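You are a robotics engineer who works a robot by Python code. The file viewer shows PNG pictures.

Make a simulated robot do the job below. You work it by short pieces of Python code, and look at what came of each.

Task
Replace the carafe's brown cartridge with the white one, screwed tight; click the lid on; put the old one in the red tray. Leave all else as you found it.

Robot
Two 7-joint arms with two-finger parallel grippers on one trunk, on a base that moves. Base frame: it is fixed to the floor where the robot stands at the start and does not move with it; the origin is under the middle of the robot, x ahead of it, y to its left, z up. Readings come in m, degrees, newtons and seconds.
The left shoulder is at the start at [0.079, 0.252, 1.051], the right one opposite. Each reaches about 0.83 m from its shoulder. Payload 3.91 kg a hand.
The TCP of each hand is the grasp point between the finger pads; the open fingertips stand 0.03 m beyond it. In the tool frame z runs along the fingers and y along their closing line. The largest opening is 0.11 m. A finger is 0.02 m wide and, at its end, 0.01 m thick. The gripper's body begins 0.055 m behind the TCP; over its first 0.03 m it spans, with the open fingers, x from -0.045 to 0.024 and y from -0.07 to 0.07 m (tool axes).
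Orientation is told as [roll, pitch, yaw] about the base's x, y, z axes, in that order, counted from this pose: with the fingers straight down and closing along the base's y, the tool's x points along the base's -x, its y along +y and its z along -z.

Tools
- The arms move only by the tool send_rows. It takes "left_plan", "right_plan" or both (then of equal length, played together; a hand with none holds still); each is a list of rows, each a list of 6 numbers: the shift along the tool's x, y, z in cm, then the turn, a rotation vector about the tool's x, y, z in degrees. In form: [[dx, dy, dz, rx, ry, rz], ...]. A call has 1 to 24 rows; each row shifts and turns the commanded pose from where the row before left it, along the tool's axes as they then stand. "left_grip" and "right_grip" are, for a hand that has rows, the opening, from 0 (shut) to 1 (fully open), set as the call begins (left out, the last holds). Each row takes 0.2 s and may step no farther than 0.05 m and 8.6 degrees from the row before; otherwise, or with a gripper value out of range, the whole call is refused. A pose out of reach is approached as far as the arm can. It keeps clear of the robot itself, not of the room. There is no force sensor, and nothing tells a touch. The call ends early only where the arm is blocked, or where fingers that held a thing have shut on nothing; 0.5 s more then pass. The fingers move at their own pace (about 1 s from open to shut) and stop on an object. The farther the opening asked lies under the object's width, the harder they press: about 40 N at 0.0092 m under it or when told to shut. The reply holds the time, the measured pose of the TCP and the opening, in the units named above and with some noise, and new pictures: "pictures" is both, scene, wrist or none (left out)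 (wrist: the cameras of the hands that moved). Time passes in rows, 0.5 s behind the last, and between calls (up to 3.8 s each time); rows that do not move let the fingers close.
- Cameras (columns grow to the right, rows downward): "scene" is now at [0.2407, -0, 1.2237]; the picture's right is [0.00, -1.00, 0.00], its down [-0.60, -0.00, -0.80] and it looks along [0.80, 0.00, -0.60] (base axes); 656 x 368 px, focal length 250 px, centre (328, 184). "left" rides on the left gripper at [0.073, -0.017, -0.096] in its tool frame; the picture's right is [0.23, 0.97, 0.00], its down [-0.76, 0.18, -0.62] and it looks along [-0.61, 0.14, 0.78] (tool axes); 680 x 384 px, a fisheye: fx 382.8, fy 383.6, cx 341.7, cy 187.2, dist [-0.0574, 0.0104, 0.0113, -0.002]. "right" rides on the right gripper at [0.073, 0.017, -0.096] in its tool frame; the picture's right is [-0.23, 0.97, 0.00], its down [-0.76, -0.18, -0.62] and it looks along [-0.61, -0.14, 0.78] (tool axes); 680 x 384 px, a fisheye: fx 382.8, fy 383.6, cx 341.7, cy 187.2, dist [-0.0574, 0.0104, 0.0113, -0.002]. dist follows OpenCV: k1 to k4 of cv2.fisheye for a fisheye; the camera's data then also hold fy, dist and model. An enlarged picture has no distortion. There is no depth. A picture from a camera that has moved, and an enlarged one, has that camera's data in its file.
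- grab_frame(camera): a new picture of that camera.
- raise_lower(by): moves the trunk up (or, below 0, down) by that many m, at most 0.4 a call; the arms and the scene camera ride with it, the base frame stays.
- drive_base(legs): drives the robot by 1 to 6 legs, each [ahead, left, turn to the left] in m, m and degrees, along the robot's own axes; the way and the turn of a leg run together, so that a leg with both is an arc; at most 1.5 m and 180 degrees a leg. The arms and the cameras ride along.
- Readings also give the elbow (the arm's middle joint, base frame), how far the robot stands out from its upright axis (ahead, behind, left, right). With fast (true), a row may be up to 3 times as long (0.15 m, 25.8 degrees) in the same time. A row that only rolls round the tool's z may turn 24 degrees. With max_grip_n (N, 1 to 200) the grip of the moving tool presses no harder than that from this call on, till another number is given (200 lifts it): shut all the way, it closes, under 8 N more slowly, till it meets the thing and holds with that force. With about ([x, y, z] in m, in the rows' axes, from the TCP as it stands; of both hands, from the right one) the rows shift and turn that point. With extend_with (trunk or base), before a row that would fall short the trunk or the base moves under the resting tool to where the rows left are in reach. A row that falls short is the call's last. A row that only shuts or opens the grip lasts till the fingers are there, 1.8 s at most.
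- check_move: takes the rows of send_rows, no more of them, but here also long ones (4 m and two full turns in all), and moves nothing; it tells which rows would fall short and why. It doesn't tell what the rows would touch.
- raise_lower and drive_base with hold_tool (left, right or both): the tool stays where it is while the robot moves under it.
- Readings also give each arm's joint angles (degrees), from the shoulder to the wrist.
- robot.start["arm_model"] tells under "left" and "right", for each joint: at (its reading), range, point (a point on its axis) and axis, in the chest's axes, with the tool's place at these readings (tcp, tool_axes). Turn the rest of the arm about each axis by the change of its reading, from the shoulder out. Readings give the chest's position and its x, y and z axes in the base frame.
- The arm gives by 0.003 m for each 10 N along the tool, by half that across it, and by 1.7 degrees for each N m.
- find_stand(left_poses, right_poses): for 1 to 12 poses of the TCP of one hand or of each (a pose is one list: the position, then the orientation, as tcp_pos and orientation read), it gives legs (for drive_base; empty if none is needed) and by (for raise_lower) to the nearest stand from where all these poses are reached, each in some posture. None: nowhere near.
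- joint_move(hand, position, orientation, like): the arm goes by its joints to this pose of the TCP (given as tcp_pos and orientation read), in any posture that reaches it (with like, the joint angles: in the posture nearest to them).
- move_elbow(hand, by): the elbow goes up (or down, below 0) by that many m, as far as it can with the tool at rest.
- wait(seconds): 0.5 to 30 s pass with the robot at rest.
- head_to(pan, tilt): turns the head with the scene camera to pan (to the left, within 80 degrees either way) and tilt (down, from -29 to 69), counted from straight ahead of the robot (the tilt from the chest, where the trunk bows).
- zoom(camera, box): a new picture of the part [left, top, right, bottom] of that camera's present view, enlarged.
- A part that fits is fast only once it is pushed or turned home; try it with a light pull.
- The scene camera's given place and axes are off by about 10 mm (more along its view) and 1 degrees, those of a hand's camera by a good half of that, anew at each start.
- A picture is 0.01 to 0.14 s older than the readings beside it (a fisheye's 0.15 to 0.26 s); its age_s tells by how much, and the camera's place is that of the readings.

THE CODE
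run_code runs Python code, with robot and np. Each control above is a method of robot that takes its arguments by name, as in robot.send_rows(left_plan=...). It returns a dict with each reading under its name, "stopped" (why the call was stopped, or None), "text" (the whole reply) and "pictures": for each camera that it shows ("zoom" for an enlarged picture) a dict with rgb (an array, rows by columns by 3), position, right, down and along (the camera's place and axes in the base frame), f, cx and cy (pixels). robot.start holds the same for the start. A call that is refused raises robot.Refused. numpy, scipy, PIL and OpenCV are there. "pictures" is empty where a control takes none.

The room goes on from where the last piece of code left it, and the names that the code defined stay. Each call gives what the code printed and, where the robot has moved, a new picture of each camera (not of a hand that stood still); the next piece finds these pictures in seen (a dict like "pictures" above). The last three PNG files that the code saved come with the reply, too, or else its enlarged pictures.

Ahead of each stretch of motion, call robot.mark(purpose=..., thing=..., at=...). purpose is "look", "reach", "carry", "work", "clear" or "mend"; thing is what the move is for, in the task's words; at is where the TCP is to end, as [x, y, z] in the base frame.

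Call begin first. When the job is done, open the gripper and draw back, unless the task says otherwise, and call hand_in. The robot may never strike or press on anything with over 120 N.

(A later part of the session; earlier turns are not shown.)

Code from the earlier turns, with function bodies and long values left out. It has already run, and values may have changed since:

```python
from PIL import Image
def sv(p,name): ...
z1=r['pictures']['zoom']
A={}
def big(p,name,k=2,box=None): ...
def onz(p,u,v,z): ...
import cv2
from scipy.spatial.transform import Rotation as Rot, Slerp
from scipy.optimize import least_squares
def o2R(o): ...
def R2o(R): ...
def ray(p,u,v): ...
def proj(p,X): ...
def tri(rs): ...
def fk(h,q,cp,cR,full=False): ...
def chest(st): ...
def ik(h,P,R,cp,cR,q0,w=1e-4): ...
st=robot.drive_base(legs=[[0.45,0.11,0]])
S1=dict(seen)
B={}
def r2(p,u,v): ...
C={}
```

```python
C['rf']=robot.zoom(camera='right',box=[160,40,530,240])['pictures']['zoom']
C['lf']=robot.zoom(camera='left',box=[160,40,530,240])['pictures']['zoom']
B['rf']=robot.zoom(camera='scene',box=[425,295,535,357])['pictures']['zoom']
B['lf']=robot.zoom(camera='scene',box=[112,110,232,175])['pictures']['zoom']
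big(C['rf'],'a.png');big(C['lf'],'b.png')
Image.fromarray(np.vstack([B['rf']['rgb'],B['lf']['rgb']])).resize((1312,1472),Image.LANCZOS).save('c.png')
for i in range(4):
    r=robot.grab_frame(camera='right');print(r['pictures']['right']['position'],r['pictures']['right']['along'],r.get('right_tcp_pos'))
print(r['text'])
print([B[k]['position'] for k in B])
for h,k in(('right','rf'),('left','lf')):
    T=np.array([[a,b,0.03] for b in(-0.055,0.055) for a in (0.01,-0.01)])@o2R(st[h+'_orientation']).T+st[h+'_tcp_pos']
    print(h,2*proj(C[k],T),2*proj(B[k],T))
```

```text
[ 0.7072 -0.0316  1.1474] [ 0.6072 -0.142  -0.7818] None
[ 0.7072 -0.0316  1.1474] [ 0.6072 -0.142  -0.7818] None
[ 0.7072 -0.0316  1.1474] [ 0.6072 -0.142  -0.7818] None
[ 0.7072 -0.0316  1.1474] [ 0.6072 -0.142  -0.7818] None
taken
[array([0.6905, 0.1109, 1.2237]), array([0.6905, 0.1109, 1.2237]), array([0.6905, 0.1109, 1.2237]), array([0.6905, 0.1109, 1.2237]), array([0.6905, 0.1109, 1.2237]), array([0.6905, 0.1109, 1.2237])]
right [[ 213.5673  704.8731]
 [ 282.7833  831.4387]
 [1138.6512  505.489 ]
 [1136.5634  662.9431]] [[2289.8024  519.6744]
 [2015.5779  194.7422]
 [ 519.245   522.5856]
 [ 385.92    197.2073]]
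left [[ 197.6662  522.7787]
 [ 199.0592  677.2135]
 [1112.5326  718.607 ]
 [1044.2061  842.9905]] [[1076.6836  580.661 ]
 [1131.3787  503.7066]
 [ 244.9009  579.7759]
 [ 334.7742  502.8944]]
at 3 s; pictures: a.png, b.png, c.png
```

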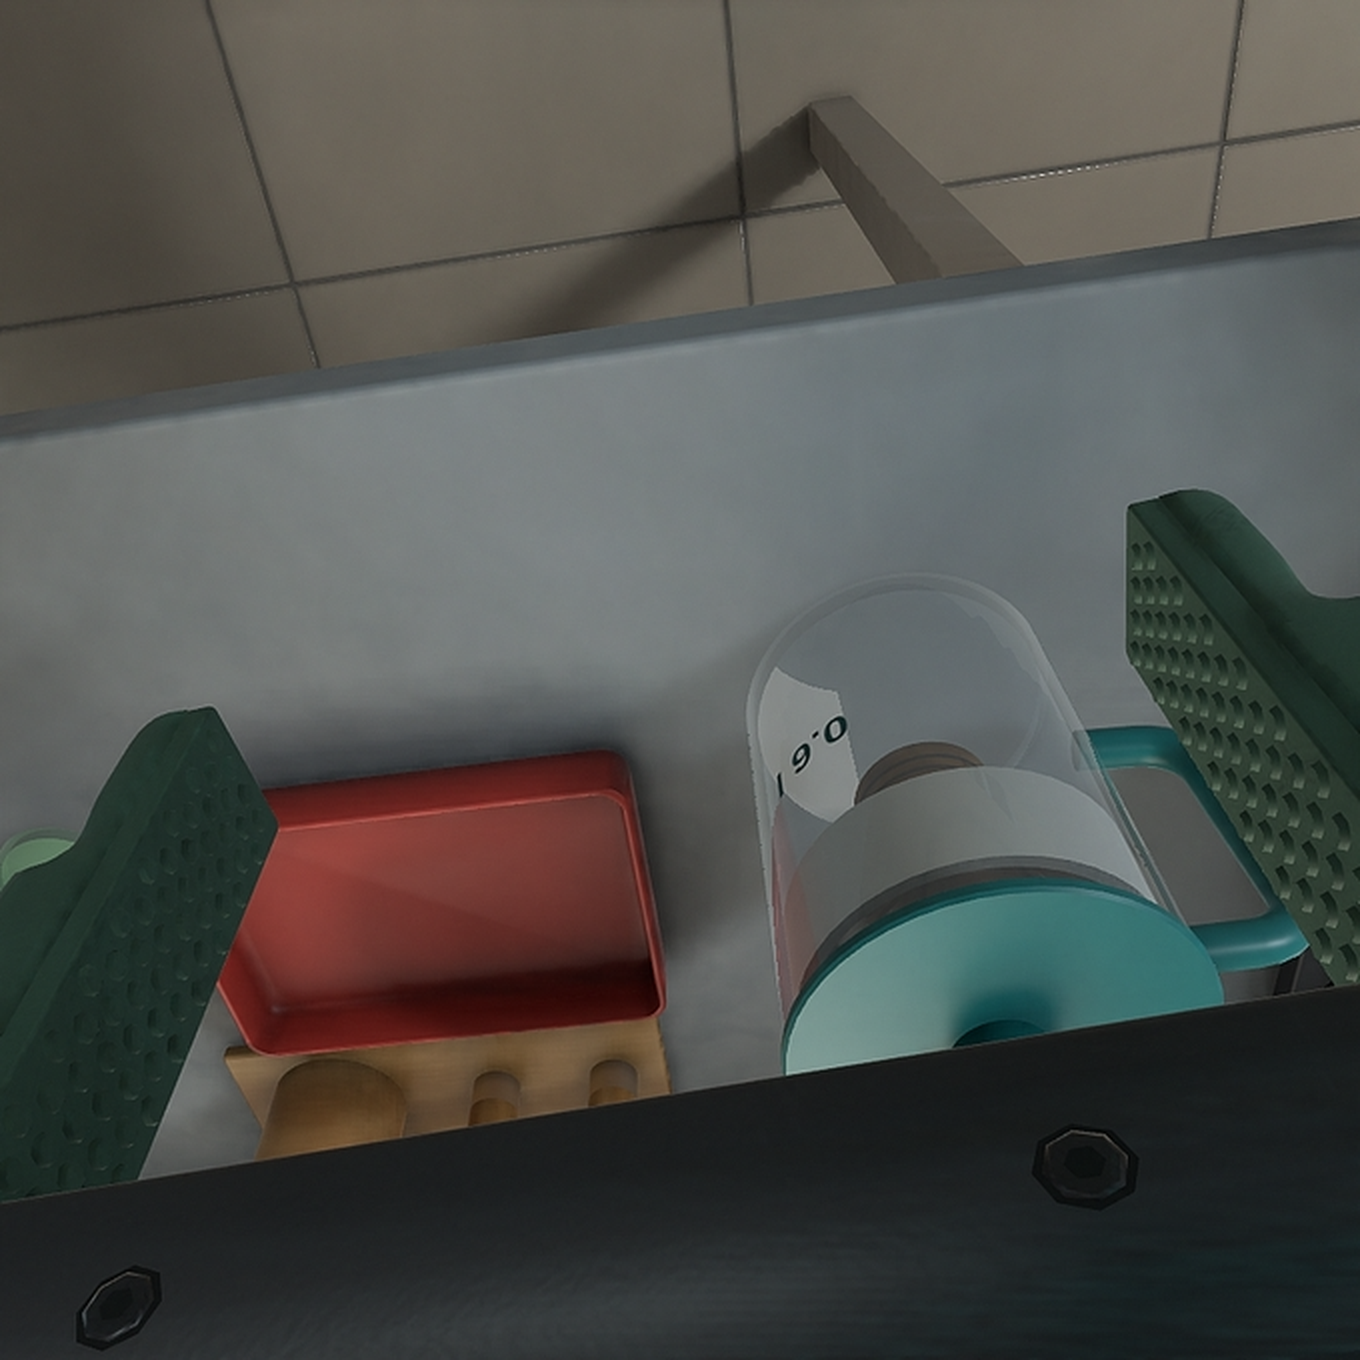

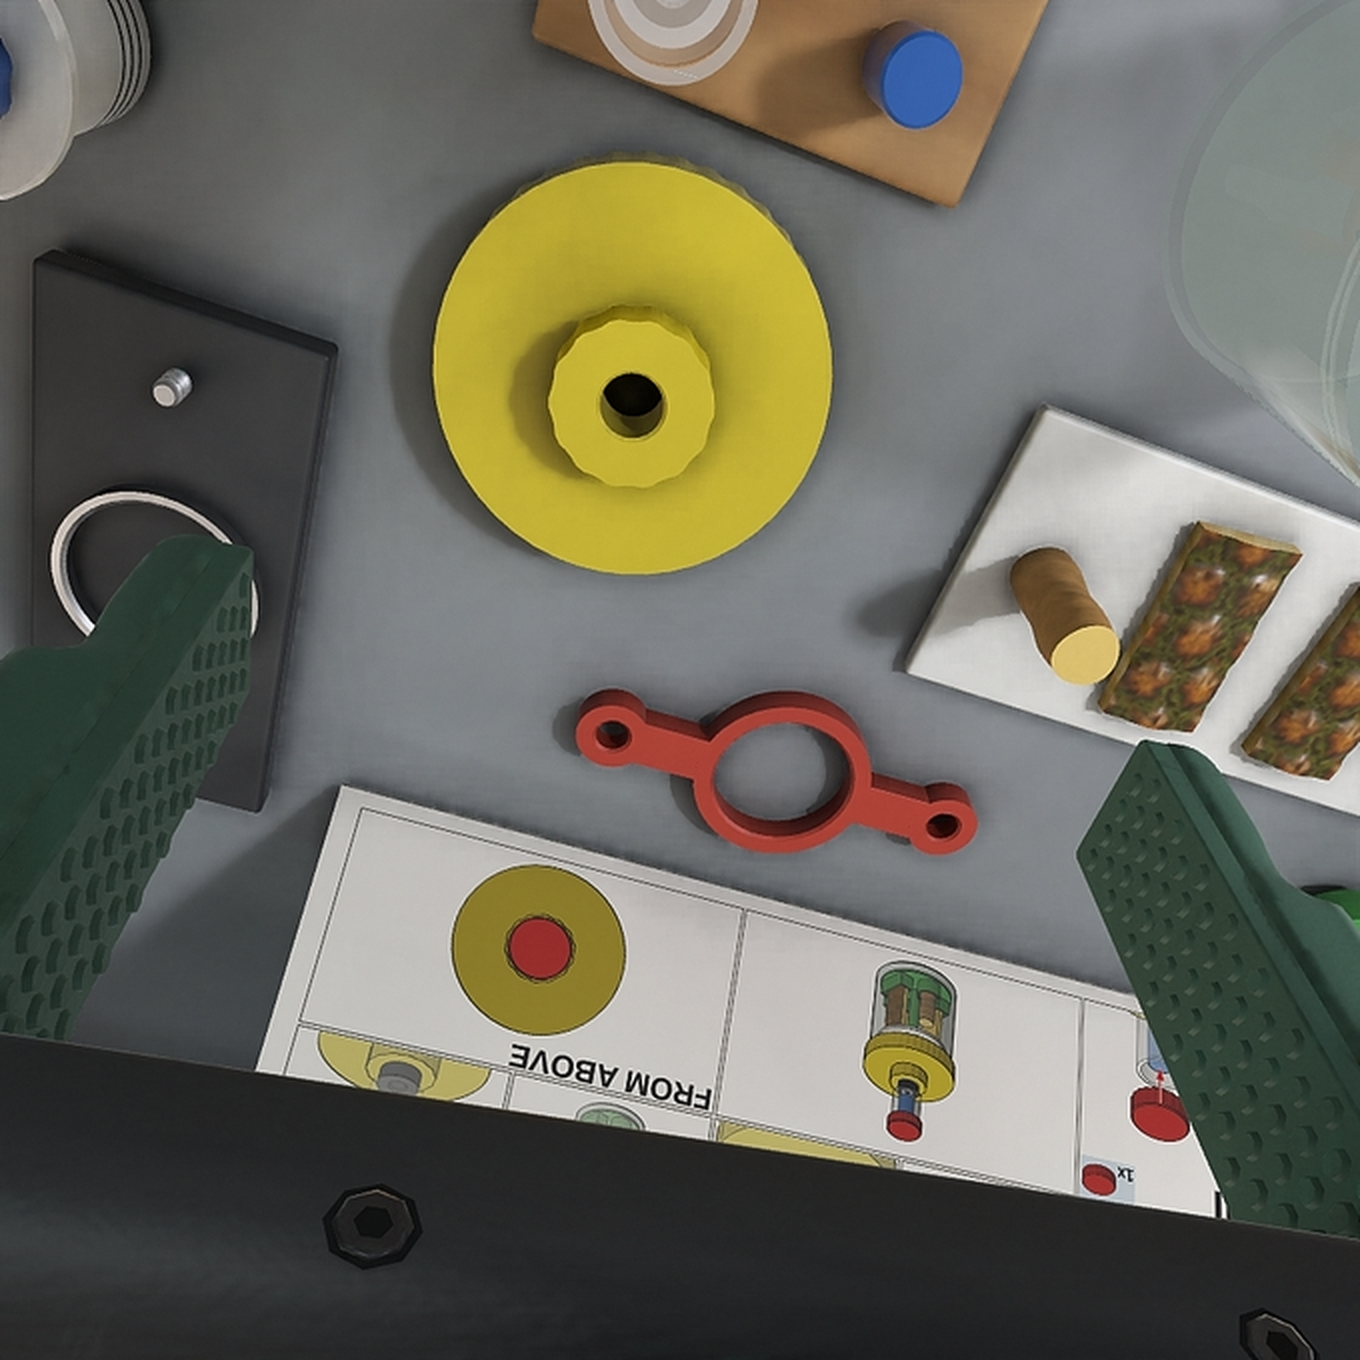

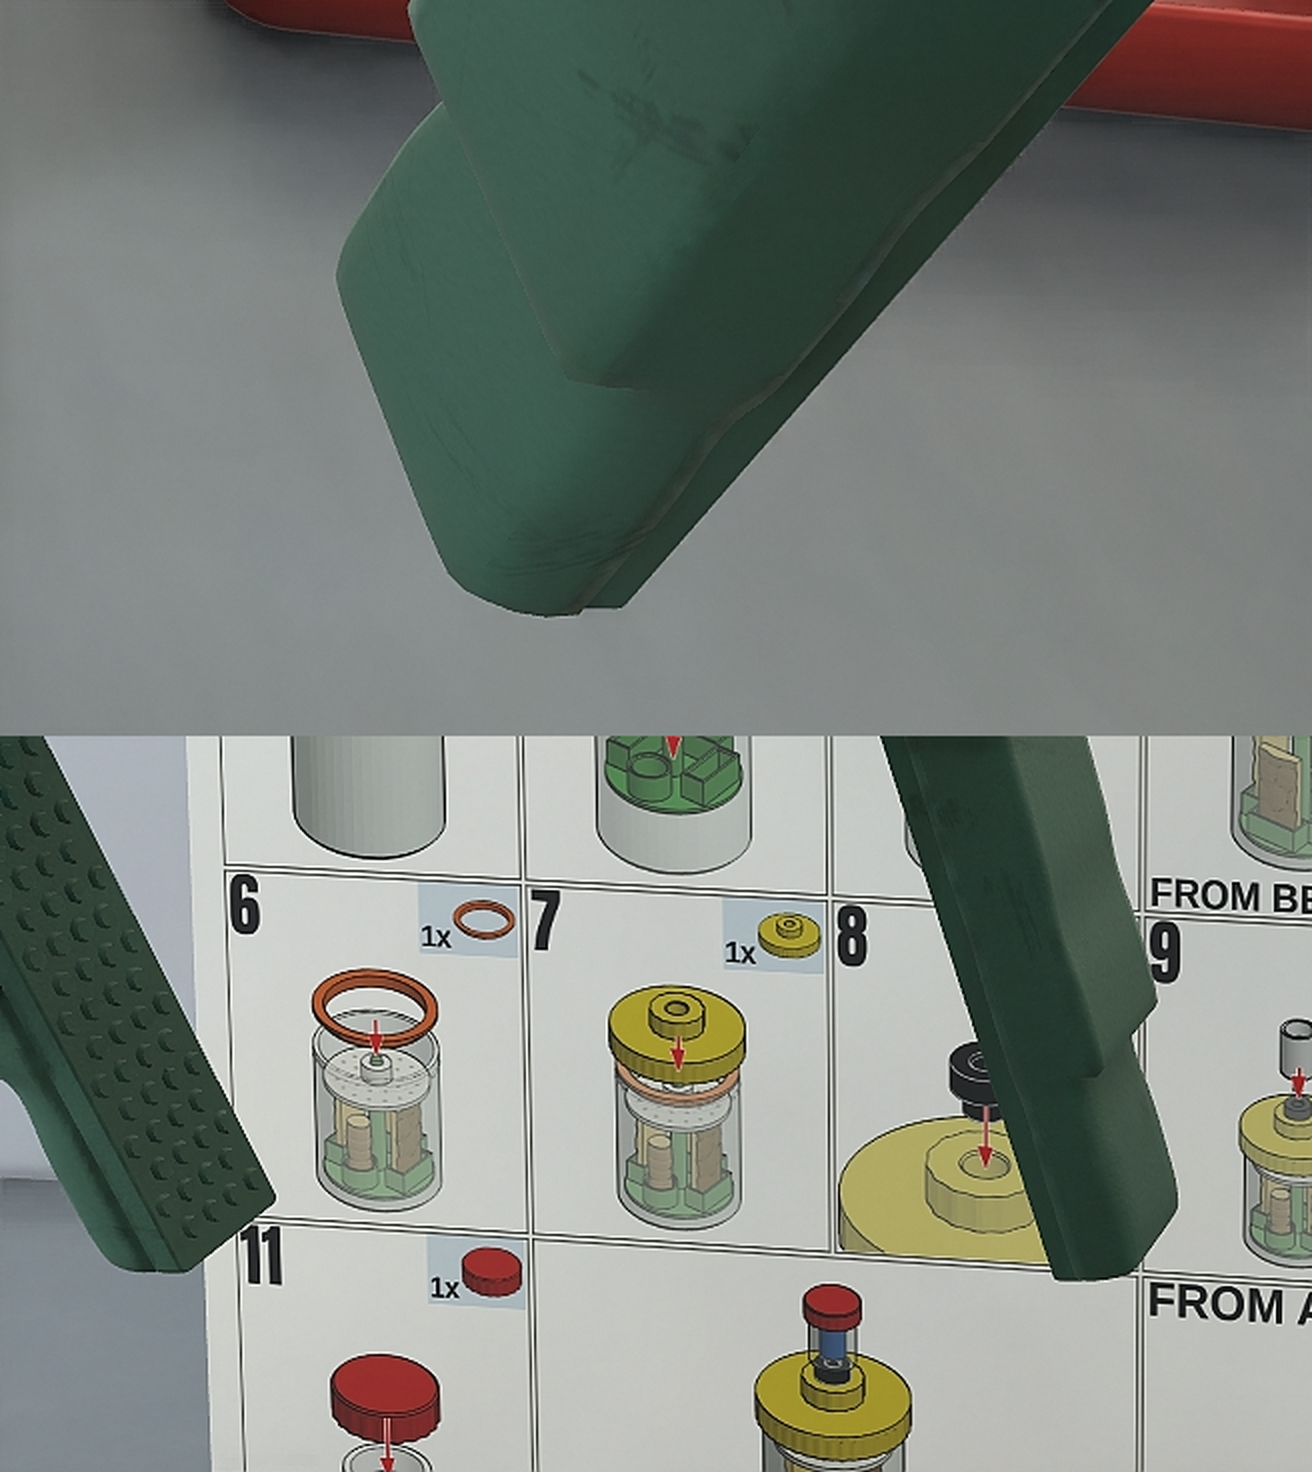

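```python
def camR(p):
    M=np.array([p['right'],p['down'],p['along']]).T
    U,_,V=np.linalg.svd(M);return U@V
CT={'right':np.array([0.073,0.017,-0.096]),'left':np.array([0.073,-0.017,-0.096])}
CR={h:Rot.from_matrix([o2R(x[h+'_orientation']).T@camR(p) for x,p in((robot.start,robot.start['pictures'][h]),(st,S1[h]))]).mean().as_matrix() for h in CT}
print(CR)
for h in CT:
    for x,p in((robot.start,robot.start['pictures'][h]),(st,S1[h])): print(h,o2R(x[h+'_orientation']).T@(p['position']-x[h+'_tcp_pos']),p['position'])
st1=st
OBS=[] # kind,name,cam,view,pos,R,dcam,sig
def dcam(p,u,v,k=2):
    o,d=ray(p,u/k,v/k); return camR(p).T@d
def ob(kind,name,cam,view,p,pts,k=2,sig=0.0015):
    for u,v in np.atleast_2d(pts): OBS.append((kind,name,cam,view,np.array(p['position']),camR(p),dcam(p,u,v,k),sig))
def P_(name,*l):
    for cam,view,p,uv in l: ob('pt',name,cam,view,p,uv)
s0=('scene','s0');s1=('scene','s1');l1=('left','l1');r1=('right','r1')
P_('knob',(*s0,A['top'],(655,147)),(*s1,B['top'],(674,229)))
P_('ctop',(*s0,A['cart'],(632,203)),(*s1,B['cart'],(583,155)),(*l1,C['l1'],(671,388)))
P_('hup',(*s0,A['top'],(436,333)),(*s1,B['car'],(485,256)),(*r1,C['r1'],(833,870)))
P_('pcorner',(*s0,A['cart'],(448,379)),(*s1,B['cart'],(259,194)),(*l1,C['l1'],(1091,653)))
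P_('pcorner2',(*s0,A['cart'],(603,143)),(*s1,B['wide'],(731,47)),(*l1,C['l1'],(1027,1063)))
P_('stud',(*s1,B['cart'],(484,82)),(*l1,C['l1'],(940,688)))
P_('hole',(*s0,A['cart'],(121,334)),(*s1,B['wide'],(449,259)),(*l1,C['lf'],(633,406)))
P_('rhole',(*s0,A['cart'],(194,226)),(*s1,B['wide'],(500,118)),(*l1,C['lf'],(612,736)))
P_('rhole2',(*s1,B['wide'],(279,103)),(*l1,C['lf'],(943,826)))
P_('blue',(*s1,B['wide'],(240,428)),(*l1,C['lf'],(921,79)))
P_('core',(*s1,B['wide'],(151,167)),(*l1,C['lf'],(1085,655)))
P_('red',(*s0,A['cart'],(272,40)),(*l1,C['lf'],(541,948)))
P_('sign',(*s0,A['cart'],(492,161)),(*s1,B['wide'],(668,58)),(*l1,C['lf'],(361,808)))
P_('dot',(*s0,A['top'],(772,651)),(*s1,B['car'],(797,560)),(*r1,C['r1'],(380,612)))
P_('zero',(*s0,A['top'],(750,647)),(*s1,B['car'],(782,564)),(*r1,C['r1'],(404,606)))
for uv,X in zip([(214,707),(279,826),(1128,507),(1127,660)],[(0.01,-0.055,0.03),(-0.01,-0.055,0.03),(0.01,0.055,0.03),(-0.01,0.055,0.03)]): ob('tool',X,*r1,C['rf'],uv,sig=0.003)
for uv,X in zip([(253,546),(250,690),(1141,740),(1076,857)],[(0.01,-0.055,0.03),(-0.01,-0.055,0.03),(0.01,0.055,0.03),(-0.01,0.055,0.03)]): ob('tool',X,*l1,C['lf'],uv,sig=0.003)
def toolpose(h,p):
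    R=camR(p)@CR[h].T; return np.array(p['position'])-R@CT[h],R
def W(h,x,X): return tuple(np.array(x[h+'_tcp_pos'])+o2R(x[h+'_orientation'])@X)
ob('fix',W('right',st,[0.01,0.055,0.03]),*s1,B['rf'],(624,607),sig=0.005)
ob('fix',W('left',st,[0.01,0.055,0.03]),*s1,B['lf'],(190,1272-736),sig=0.003)
ob('fix',W('left',st,[-0.01,0.055,0.03]),*s1,B['lf'],(277,1201-736),sig=0.003)
ob('fix',W('left',st,[0.01,-0.055,0.03]),*s1,B['lf'],(1054,1280-736),sig=0.003)
CIR={} # name:(axis,z0,r0)
AX={}
def BA(verbose=True):
    idx={};x0=[];pri=[]
    def add(k,v,sg):
        idx[k]=slice(len(x0),len(x0)+len(v));x0.extend(v);pri.extend(sg)
    add('scene',[0]*6,[.007,.007,.012]+[.012]*3)
    for h in CT: add(h,[0]*6,[.004,.004,.006]+[.007]*3)
    for v in sorted({o[3] for o in OBS}): add('v'+v,[0]*6,[.0006]*3+[.001]*3)
    for n in sorted({o[1] for o in OBS if o[0]=='pt'}):
        add('p'+n,tri([(o[4],o[5]@o[6]) for o in OBS if o[0]=='pt' and o[1]==n])[0],[10]*3)
    for n in AX: add('a'+n,AX[n],[1,1])
    for n,c in CIR.items(): add('c'+n,c[1:3],c[3] if len(c)>3 else [1,1])
    x0=np.array(x0,float);pri=np.array(pri)
    def res(x,each=False):
        out=[];rot={k:Rot.from_rotvec(x[sl][3:]).as_matrix() for k,sl in idx.items() if sl.stop-sl.start==6}
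        for kind,n,cam,view,pos,R,d,sg in OBS:
            e=x[idx[cam]];v=x[idx['v'+view]]
            if kind=='tool': o=CT[cam]+CR[cam]@e[:3];D=CR[cam]@rot[cam]@d
            else: o=pos+R@e[:3]+v[:3];D=rot['v'+view]@R@rot[cam]@d
            if kind=='cir':
                c=x[idx['a'+CIR[n][0]]];z,r=x[idx['c'+n]]
                t=(z-o[2])/D[2];q=(o+t*D)[:2]-c;nq=np.linalg.norm(q);nn=np.r_[q/nq,0];tt=np.array([-nn[1],nn[0],0])
                m=np.cross(D,tt);m/=np.linalg.norm(m)
                out.append(np.array([(nq-r)*abs(m@nn)/t/sg]));continue
            X=x[idx['p'+n]] if kind=='pt' else np.array(n)
            w=X-o;out.append((w/np.linalg.norm(w)-D)/sg)
        if each: return out
        return np.concatenate(out+[(x-x0)/pri])
    so=least_squares(res,x0,x_scale=0.01,loss='soft_l1',f_scale=2,max_nfev=25)
    sd=np.sqrt(np.diag(np.linalg.pinv(so.jac.T@so.jac)))
    global SOL
    SOL={k:so.x[sl] for k,sl in idx.items()}
    if verbose:
        for k,sl in idx.items():
            if k[0]!='v' and (verbose>1 or k[0]!='p'): print(k,so.x[sl],'+-',(sd[sl]*1000).round(1))
        print('cost',so.cost,[(o[1],o[3],round(np.linalg.norm(r),1)) for o,r in zip(OBS,res(so.x,True)) if np.linalg.norm(r)>2])
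def cor(p,cam):
    e=SOL[cam];R=camR(p);q=dict(p);q['position']=np.array(p['position'])+R@e[:3];R=R@Rot.from_rotvec(e[3:]).as_matrix()
    q['right'],q['down'],q['along']=R.T;return q
BA(2)
```

```text
{'right': array([[-0.2288, -0.7617, -0.6061],
       [ 0.9735, -0.1793, -0.1421],
       [-0.0004, -0.6226,  0.7826]]), 'left': array([[ 0.2294, -0.7611, -0.6066],
       [ 0.9733,  0.1797,  0.1427],
       [ 0.0003, -0.6232,  0.7821]])}
right [ 0.0724  0.0167 -0.094 ] [ 0.2566 -0.1426  1.1467]
right [ 0.0715  0.0161 -0.0959] [ 0.7072 -0.0316  1.1474]
left [ 0.0748 -0.0181 -0.0939] [0.4843 0.2076 1.1565]
left [ 0.0734 -0.0168 -0.0962] [0.9354 0.3186 1.1576]
scene [-0.0025  0.0039  0.0105  0.0066  0.0039 -0.0113] +- [2.1 1.6 1.4 3.2 4.  3.6]
right [-0.      0.0015 -0.0002 -0.002   0.0007  0.0042] +- [0.9 0.8 0.7 5.2 4.9 3.6]
left [-0.0041 -0.0021 -0.0039 -0.0014 -0.0029 -0.0059] +- [0.9 0.8 0.7 4.7 4.9 3.1]
pblue [0.9494 0.3796 0.8148] +- [1.3 1.4 2.5]
pcore [1.0756 0.4769 0.8367] +- [2.7 2.8 3.9]
pctop [0.9921 0.162  0.8755] +- [1.3 0.9 1.7]
pdot [ 0.9039 -0.0315  0.8519] +- [1.6 1.  2.5]
phole [1.0435 0.3283 0.8091] +- [1.7 1.3 2.5]
phup [0.9516 0.0546 0.917 ] +- [2.  0.9 2. ]
pknob [ 0.9501 -0.0002  0.9638] +- [2.3 1.1 2.3]
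ppcorner [1.057  0.2379 0.7882] +- [1.9 1.2 2.5]
ppcorner2 [1.2338 0.2211 0.7887] +- [3.6 1.4 3.3]
pred [1.2521 0.337  0.8177] +- [4.9 1.8 4.2]
prhole [1.1703 0.3473 0.7852] +- [3.3 1.7 3.5]
prhole2 [1.1812 0.482  0.785 ] +- [5.1 3.8 5.8]
psign [1.2251 0.259  0.7863] +- [3.6 1.5 3.4]
pstud [1.0743 0.194  0.8027] +- [2.  1.2 2.7]
pzero [ 0.9013 -0.0258  0.855 ] +- [1.6 1.  2.4]
cost 11.945691677379966 []
at 3 s; pictures: none, as the robot has not moved
```

```python
AX.update(car=[0.95,0.0],new=[0.992,0.162])
CIR.update(lidtop=('car',0.943,0.055),knobtop=('car',0.964,0.011),knobbot=('car',0.943,0.013),base=('car',0.776,0.055),funbot=('car',0.88,0.051),oldbot=('car',0.825,0.022),
 ntop=('new',0.875,0.015),nfl=('new',0.85,0.028),nbot=('new',0.776,0.022))
ob('cir','lidtop',*s1,B['top'],[(247,280),(280,420),(400,560),(560,638),(760,667),(950,628),(1050,520),(1060,400),(960,220),(760,105),(560,70),(380,108)])
ob('cir','lidtop',*s0,A['top'],[(430,232),(520,298),(655,316),(790,298),(879,232),(780,163),(530,163)])
ob('cir','lidtop',*r1,C['r1'],[(346,1000),(400,893),(520,820),(660,797),(780,825),(860,895)])
ob('cir','knobtop',*s1,B['top'],[(590,215),(620,263),(695,289),(745,274),(759,245),(610,180)])
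ob('cir','knobtop',*s0,A['top'],[(609,147),(655,163),(702,147),(655,131)])
ob('cir','knobbot',*s1,B['top'],[(553,335),(600,385),(670,404),(725,388)])
ob('cir','knobbot',*s0,A['top'],[(655,247),(615,239),(695,240)])
ob('cir','base',*s1,B['car'],[(444,540),(490,650),(570,705),(645,720),(730,697)])
ob('cir','base',*s0,A['bot'],[(650,504),(540,485),(760,486),(470,442)])
ob('cir','base',*r1,C['r1'],[(300,570),(350,480),(420,432),(495,419),(580,436)])
ob('cir','funbot',*s0,A['top'],[(652,534),(540,518),(770,517),(475,485)])
ob('cir','funbot',*s1,B['car'],[(520,408),(600,472),(720,499)])
ob('cir','funbot',*r1,C['r1'],[(480,672),(580,652),(680,669),(400,718)])
ob('cir','oldbot',*s0,A['top'],[(651,680),(600,671),(705,670)])
ob('cir','oldbot',*s1,B['car'],[(590,494),(650,519),(685,511)])
ob('cir','oldbot',*r1,C['r1'],[(520,622),(465,640),(565,637)])
ob('cir','ntop',*s1,B['cart'],[(488,165),(580,227),(677,150),(590,83)])
ob('cir','ntop',*l1,C['l1'],[(597,352),(640,304),(743,420),(703,474),(710,345)])
ob('cir','nfl',*s1,B['cart'],[(417,290),(470,385),(590,415),(710,372),(768,265),(735,180),(445,212)])
ob('cir','nfl',*l1,C['l1'],[(610,270),(690,224),(790,270),(853,370),(835,490),(775,514),(710,495)])
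ob('cir','nfl',*s0,A['cart'],[(534,305),(640,348),(749,296),(710,259)])
ob('cir','nbot',*s1,B['cart'],[(520,598),(608,633),(700,602)])
ob('cir','nbot',*s0,A['cart'],[(662,564),(615,556),(720,551)])
ob('cir','nbot',*l1,C['l1'],[(929,370),(905,300),(915,420)])
BA()
def circ(c,z,r,n=72):
    a=np.linspace(0,2*np.pi,n);return np.c_[c[0]+r*np.cos(a),c[1]+r*np.sin(a),np.full(n,z)]
def overlay(p,cam,name,curves,k=2):
    q=cor(p,cam);im=np.array(Image.fromarray(p['rgb']).resize((p['rgb'].shape[1]*k,p['rgb'].shape[0]*k),Image.LANCZOS))
    for c in curves:
        for u,v in proj(q,c)*k:
            if abs(u)<1e4 and abs(v)<1e4: cv2.circle(im,(int(round(u)),int(round(v))),1,(255,0,255),-1)
    Image.fromarray(im).save(name)
def allc(names=None): return [circ(SOL['a'+c[0]],*SOL['c'+n]) for n,c in CIR.items() if names is None or n in names]
# handle bar: vertical line from planes
pl=[]
for p,cam,uvs in((A['top'],'scene',[(297,400),(313,600)]),(B['cart'],'scene',[(1032,260),(1032,490)]),(C['l1'],'left',[(180,87),(350,104)])):
    for uv in uvs:
        o,d=r2(cor(p,cam),*uv);n=np.array([-d[1],d[0]]);n/=np.linalg.norm(n);pl.append([*n,n@o[:2]])
pl=np.array(pl);HB=np.linalg.lstsq(pl[:,:2],pl[:,2],rcond=None)[0];print('bar',HB,pl[:,:2]@HB-pl[:,2])
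print('clear cup top',tri([r2(cor(B['wide'],'scene'),362,388),r2(cor(C['lf'],'left'),672,-5)]))
print('tray',[tri([r2(cor(C['rf'],'right'),*a),ray(cor(z1,'scene'),*b)]) for a,b in(((626,795),(401,248)),((660,1010),(401,189)),((258,1049),(585,198)))])
print('edge',[onz(cor(C['rf'],'right'),u/2,v/2,0.776) for u,v in((0,440),(700,332),(1350,248))])
overlay(B['car'],'scene','a.png',allc()+[np.array([[*HB,z] for z in np.linspace(.82,.92,11)])])
```

```text
scene [-0.0013  0.0041  0.0118  0.0057  0.0007 -0.0078] +- [1.4 1.2 1.2 2.4 2.5 2.3]
right [-0.0006  0.0021 -0.0003  0.0022  0.0042  0.004 ] +- [0.7 0.6 0.6 3.6 3.7 3.1]
left [-0.0047 -0.0026 -0.0039 -0.0044  0.0003 -0.005 ] +- [0.8 0.7 0.7 4.2 4.1 2.7]
acar [ 0.9513 -0.0001] +- [1.2 0.7]
anew [0.993  0.1627] +- [1.1 0.7]
clidtop [0.9415 0.0552] +- [1.2 0.3]
cknobtop [0.962  0.0111] +- [1.2 0.3]
cknobbot [0.942  0.0131] +- [1.5 0.7]
cbase [0.7745 0.0547] +- [1.7 0.6]
cfunbot [0.8848 0.0506] +- [1.6 0.9]
coldbot [0.8275 0.0211] +- [1.8 0.8]
cntop [0.875  0.0152] +- [1.4 0.2]
cnfl [0.8461 0.0292] +- [1.4 0.2]
cnbot [0.7753 0.0227] +- [1.8 0.8]
cost 27.15723134497508 [('hup', 's0', np.float64(2.2))]
bar [0.9608 0.0912] [-0.0003  0.0004 -0.001   0.0009 -0.0004  0.0004]
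clear cup top (array([0.9454, 0.3179, 0.8504]), [0.0014, 0.0014])
tray [(array([ 0.9473, -0.1013,  0.7992]), [0.0006, 0.0006]), (array([ 1.0522, -0.1125,  0.8038]), [0.0007, 0.0007]), (array([ 1.037 , -0.2863,  0.8025]), [0.0015, 0.0015])]
edge [array([ 0.7864, -0.2609,  0.776 ]), array([ 0.8058, -0.0422,  0.776 ]), array([0.8266, 0.143 , 0.776 ])]
at 3 s; pictures: a.png
```

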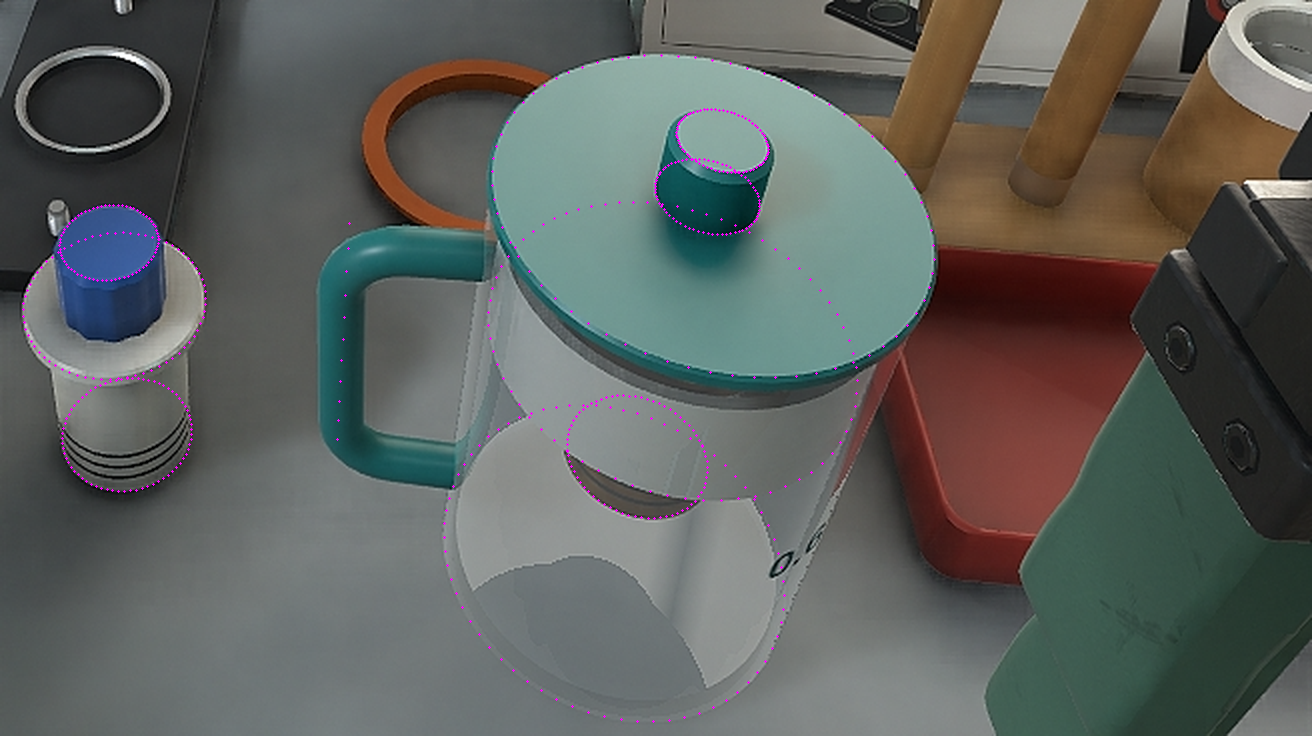

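```python
from scipy.interpolate import PchipInterpolator
CMD={h:[np.array(st[h+'_tcp_pos']),o2R(st[h+'_orientation'])] for h in CT}
for h in CT:
    CMD[h][0]=(CMD[h][0]+toolpose(h,S1[h])[0]+fk(h,st[h+'_joint angles'],*chest(st))[0])/3
def Rdown(yaw): return o2R([0,0,yaw])
def Rside(yaw,pitch,up):
    R=o2R([0,-(90-pitch),yaw]); return R@Rot.from_euler('z',180 if up else 0,degrees=True).as_matrix()
cp,cR=chest(st)
for up,pitch in((0,25),(1,8),(1,15)):
  for yaw in(-15,-25):
    R=Rside(yaw,pitch,up);P=np.r_[HB,0.865]-0.016*R[:,2]
    for q0 in([60,30,-70,110,-60,20,0],[90,40,-90,110,-120,50,0],[30,0,-40,110,0,0,0]):
        q,e=ik('left',P,R,cp,cR,np.array(q0,float));print(up,pitch,yaw,q.round(0),round(e,4),fk('left',q,cp,cR,True)[2][3])
```

```text
0 25 -15 [ 52.  -2. -47. 125. -21. -83.  29.] 0.0 [0.6583 0.3319 0.744 ]
0 25 -15 [ 140.    7. -124.  125. -158.   82.  -54.] 0.0 [0.8523 0.3794 1.1326]
0 25 -15 [ 36. -21. -34. 125. -28. -72.   3.] 0.0 [0.5677 0.2286 0.7471]
0 25 -25 [ 55.   5. -46. 127.  -7. -79.  26.] 0.0 [0.6754 0.3727 0.7504]
0 25 -25 [ 156.   -2. -140.  127. -164.   66.  -36.] 0.004 [0.8194 0.3333 1.2128]
0 25 -25 [ 39. -15. -32. 127. -12. -74.  -1.] 0.0 [0.5901 0.263  0.7377]
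1 8 -15 [  68.   17.  -70.  123.  -32.  -76. -118.] 0.0 [0.7232 0.4308 0.7873]
1 8 -15 [  18.  -23.  -19.  123. -164.   30.  -40.] 0.0693 [0.4763 0.2242 0.7512]
1 8 -15 [ 29. -15. -36. 123. 148.  46.  11.] 0.0 [0.529  0.2625 0.7319]
1 8 -25 [  73.   24.  -73.  126.  -24.  -67. -114.] 0.0 [0.7391 0.4736 0.8155]
1 8 -25 [  22.  -23.  -18.  125. -164.   42.  -38.] 0.0353 [0.4996 0.2244 0.7479]
1 8 -25 [ 24. -23. -25. 126.  -3. -45. 157.] 0.0 [0.507  0.2214 0.7487]
1 15 -15 [ 92.  20. -88. 125. -14. -90. -99.] 0.0 [0.8076 0.4471 0.8866]
1 15 -15 [ 146.   -4. -136.  125. -164.   88.  143.] 0.0 [0.8419 0.3209 1.1594]
1 15 -15 [ 30. -19. -34. 125. 151.  56.   4.] 0.0 [0.5355 0.2391 0.7403]
1 15 -25 [101.  26. -96. 127. -10. -77. -93.] 0.0 [0.8175 0.4813 0.9308]
1 15 -25 [  25.  -23.  -16.  126. -164.   52.  -36.] 0.0555 [0.5154 0.2256 0.7463]
1 15 -25 [ 28. -23. -26. 127.  -9. -56. 163.] 0.0 [0.527  0.2208 0.7482]
at 3 s; pictures: none, as the robot has not moved
```

```python
def path(h,wps,n,ease=True,wt=0.15):
    # wps: list of (P,R); smooth curve from the commanded pose
    Ps=np.array([CMD[h][0]]+[np.array(w[0],float) for w in wps]);Rs=Rot.from_matrix([CMD[h][1]]+[w[1] for w in wps])
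    d=[max(np.linalg.norm(Ps[i+1]-Ps[i]),wt*(Rs[i].inv()*Rs[i+1]).magnitude(),1e-6) for i in range(len(wps))]
    t=np.r_[0,np.cumsum(d)];t/=t[-1]
    v=np.minimum(np.minimum(np.arange(1,n+1)/2.5,np.arange(n,0,-1)/3),1) if ease else np.ones(n)
    u=np.clip(np.cumsum(v)/v.sum(),0,1)
    return list(zip(PchipInterpolator(t,Ps)(u),Slerp(t,Rs)(u).as_matrix()))
def rows(h,ps):
    P,R=CMD[h];out=[]
    for p,r in ps:
        out.append([*map(float,R.T@(p-P)*100),*map(float,Rot.from_matrix(R.T@r).as_rotvec(degrees=True))]);P,R=p,r
    return out
def chk(**k):
    pl={h+'_plan':rows(h,p) for h,p in k.items()}
    for h,v in pl.items():
        v=np.array(v);print(h,len(v),'max',np.linalg.norm(v[:,:3],axis=1).max().round(2),np.linalg.norm(v[:,3:],axis=1).max().round(2))
    print(robot.check_move(**pl)['text'])
LOG=[]
def show(st):
    print('t',st['t'],'stopped',st['stopped'])
    for h in CT:
        e=Rot.from_matrix(o2R(st[h+'_orientation'])@CMD[h][1].T).as_rotvec(degrees=True)
        print(' ',h,st[h+'_tcp_pos'],st[h+'_orientation'],'w',st[h+'_grip_width'],'err mm',((st[h+'_tcp_pos']-CMD[h][0])*1000).round(1),'deg',e.round(1),'q',st[h+'_joint angles'])
def go(left=None,right=None,**k):
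    global st
    d={h:p for h,p in(('left',left),('right',right)) if p is not None}
    st=robot.send_rows(**{h+'_plan':rows(h,p) for h,p in d.items()},**k)
    for h,p in d.items(): CMD[h]=[np.array(p[-1][0]),np.array(p[-1][1])]
    LOG.append((st,{h:list(CMD[h]) for h in CT}));show(st)
    if st['stopped']: print(st['text'])
    return st
def hold(h,n=1): return [tuple(CMD[h])]*n
RL=Rside(-21,29,0);BAR=np.r_[HB,0.853]
def mix(Ra,Rb,u): return Slerp([0,1],Rot.from_matrix([Ra,Rb]))(u).as_matrix()
pL=path('left',[([0.915,0.21,0.985],mix(CMD['left'][1],RL,0.6)),(BAR-0.08*RL[:,2],RL)],12)
pR=path('right',[([0.91,-0.01,1.045],Rdown(-45)),([0.9513,0,1.015],Rdown(-60))],12)
chk(left=pL+[(BAR-0.016*RL[:,2],RL)],right=pR+[(np.array([0.9513,0,0.975]),Rdown(-60))])
q=np.array(st['left_joint angles'])
for P,R in pL+[(BAR-0.016*RL[:,2],RL)]:
    q,e=ik('left',P,R,cp,cR,q);print(P,q.round(0),round(e,4),fk('left',q,cp,cR,True)[2][3])
```

```text
left_plan 13 max 6.4 6.68
right_plan 13 max 4.0 6.09
every row is in reach
[0.9995 0.3264 1.0577] [ 134.   36.  -72.   87.  -83.  113. -127.] 0.0 [0.8072 0.5367 1.1143]
[0.9822 0.3089 1.0495] [ 133.   38.  -71.   97.  -85.  109. -123.] 0.0 [0.8021 0.5467 1.1077]
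[0.9623 0.287  1.0376] [ 131.   40.  -70.  107.  -88.  104. -117.] 0.0 [0.7984 0.5543 1.0997]
[0.9449 0.2653 1.0243] [ 130.   40.  -70.  116.  -93.  100. -112.] 0.0 [0.7977 0.5571 1.0922]
[0.9305 0.2437 1.0098] [ 128.   40.  -71.  123.  -99.   97. -108.] 0.0 [0.8002 0.5552 1.0842]
[0.9195 0.2222 0.9942] [ 126.   39.  -72.  129. -108.   94. -103.] 0.0 [0.8056 0.5487 1.0749]
[0.9121 0.2008 0.9777] [ 125.   37.  -76.  134. -117.   92.  -98.] 0.0 [0.8129 0.5383 1.067 ]
[0.9058 0.1795 0.959 ] [ 125.   34.  -82.  137. -127.   90.  -93.] 0.0 [0.821  0.5247 1.0649]
[0.9005 0.1583 0.9382] [ 127.   31.  -91.  139. -137.   88.  -87.] 0.0 [0.8301 0.5064 1.0699]
[0.8968 0.1372 0.9157] [ 130.   25. -103.  139. -148.   86.  -78.] 0.0 [0.8403 0.4792 1.0841]
[0.8956 0.1232 0.8999] [ 133.   21. -110.  138. -155.   86.  -71.] 0.0 [0.8472 0.4543 1.095 ]
[0.8955 0.1162 0.8918] [ 133.   18. -113.  137. -159.   86.  -68.] 0.0 [0.8504 0.441  1.0974]
[0.9477 0.0962 0.8608] [ 128.   17. -114.  125. -163.   78.  -73.] 0.0 [0.8545 0.4364 1.0656]
at 3 s; pictures: scene
```

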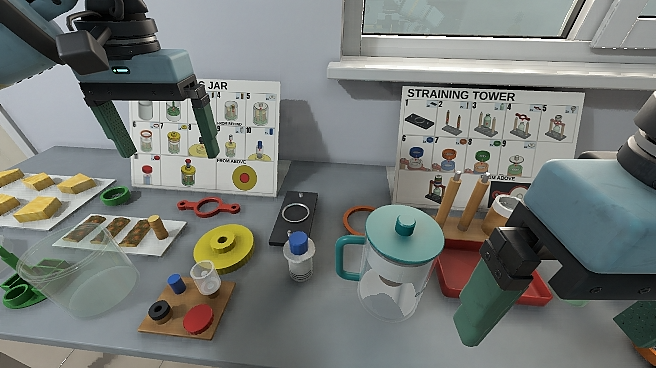

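```python
robot.mark(purpose='reach',thing="carafe's handle and lid",at=[0.9513,0,0.975])
go(left=pL,right=pR,left_grip=0.3,right_grip=0.45)
st2=st
D={}
D['r']=robot.zoom(camera='right',box=[170,0,510,200])['pictures']['zoom']
D['l']=robot.zoom(camera='left',box=[130,0,530,230])['pictures']['zoom']
D['s']=robot.zoom(camera='scene',box=[230,150,510,330])['pictures']['zoom']
barc=[np.array([[*HB,z] for z in np.linspace(.82,.92,21)])]
overlay(D['r'],'right','a.png',allc());overlay(D['l'],'left','b.png',allc()+barc);overlay(D['s'],'scene','c.png',allc())
```

```text
t 6.0 stopped None
  right [0.9521, 0.0009, 1.0142] [-0.3, 0.0, -60.2] w 0.0495 err mm [ 0.8  0.9 -0.8] deg [-0.1  0.3 -0.2] q [142.3, 28.3, -89.0, 96.3, -71.8, 98.3, -50.5]
  left [0.8971, 0.1172, 0.8917] [-0.1, -60.9, -20.6] w 0.0325 err mm [ 1.6  1.  -0.1] deg [-0.   0.1  0.3] q [122.6, 21.7, -104.4, 137.1, -161.5, 90.5, -78.8]
at 6 s; pictures: scene, right, left, a.png, b.png, c.png
```

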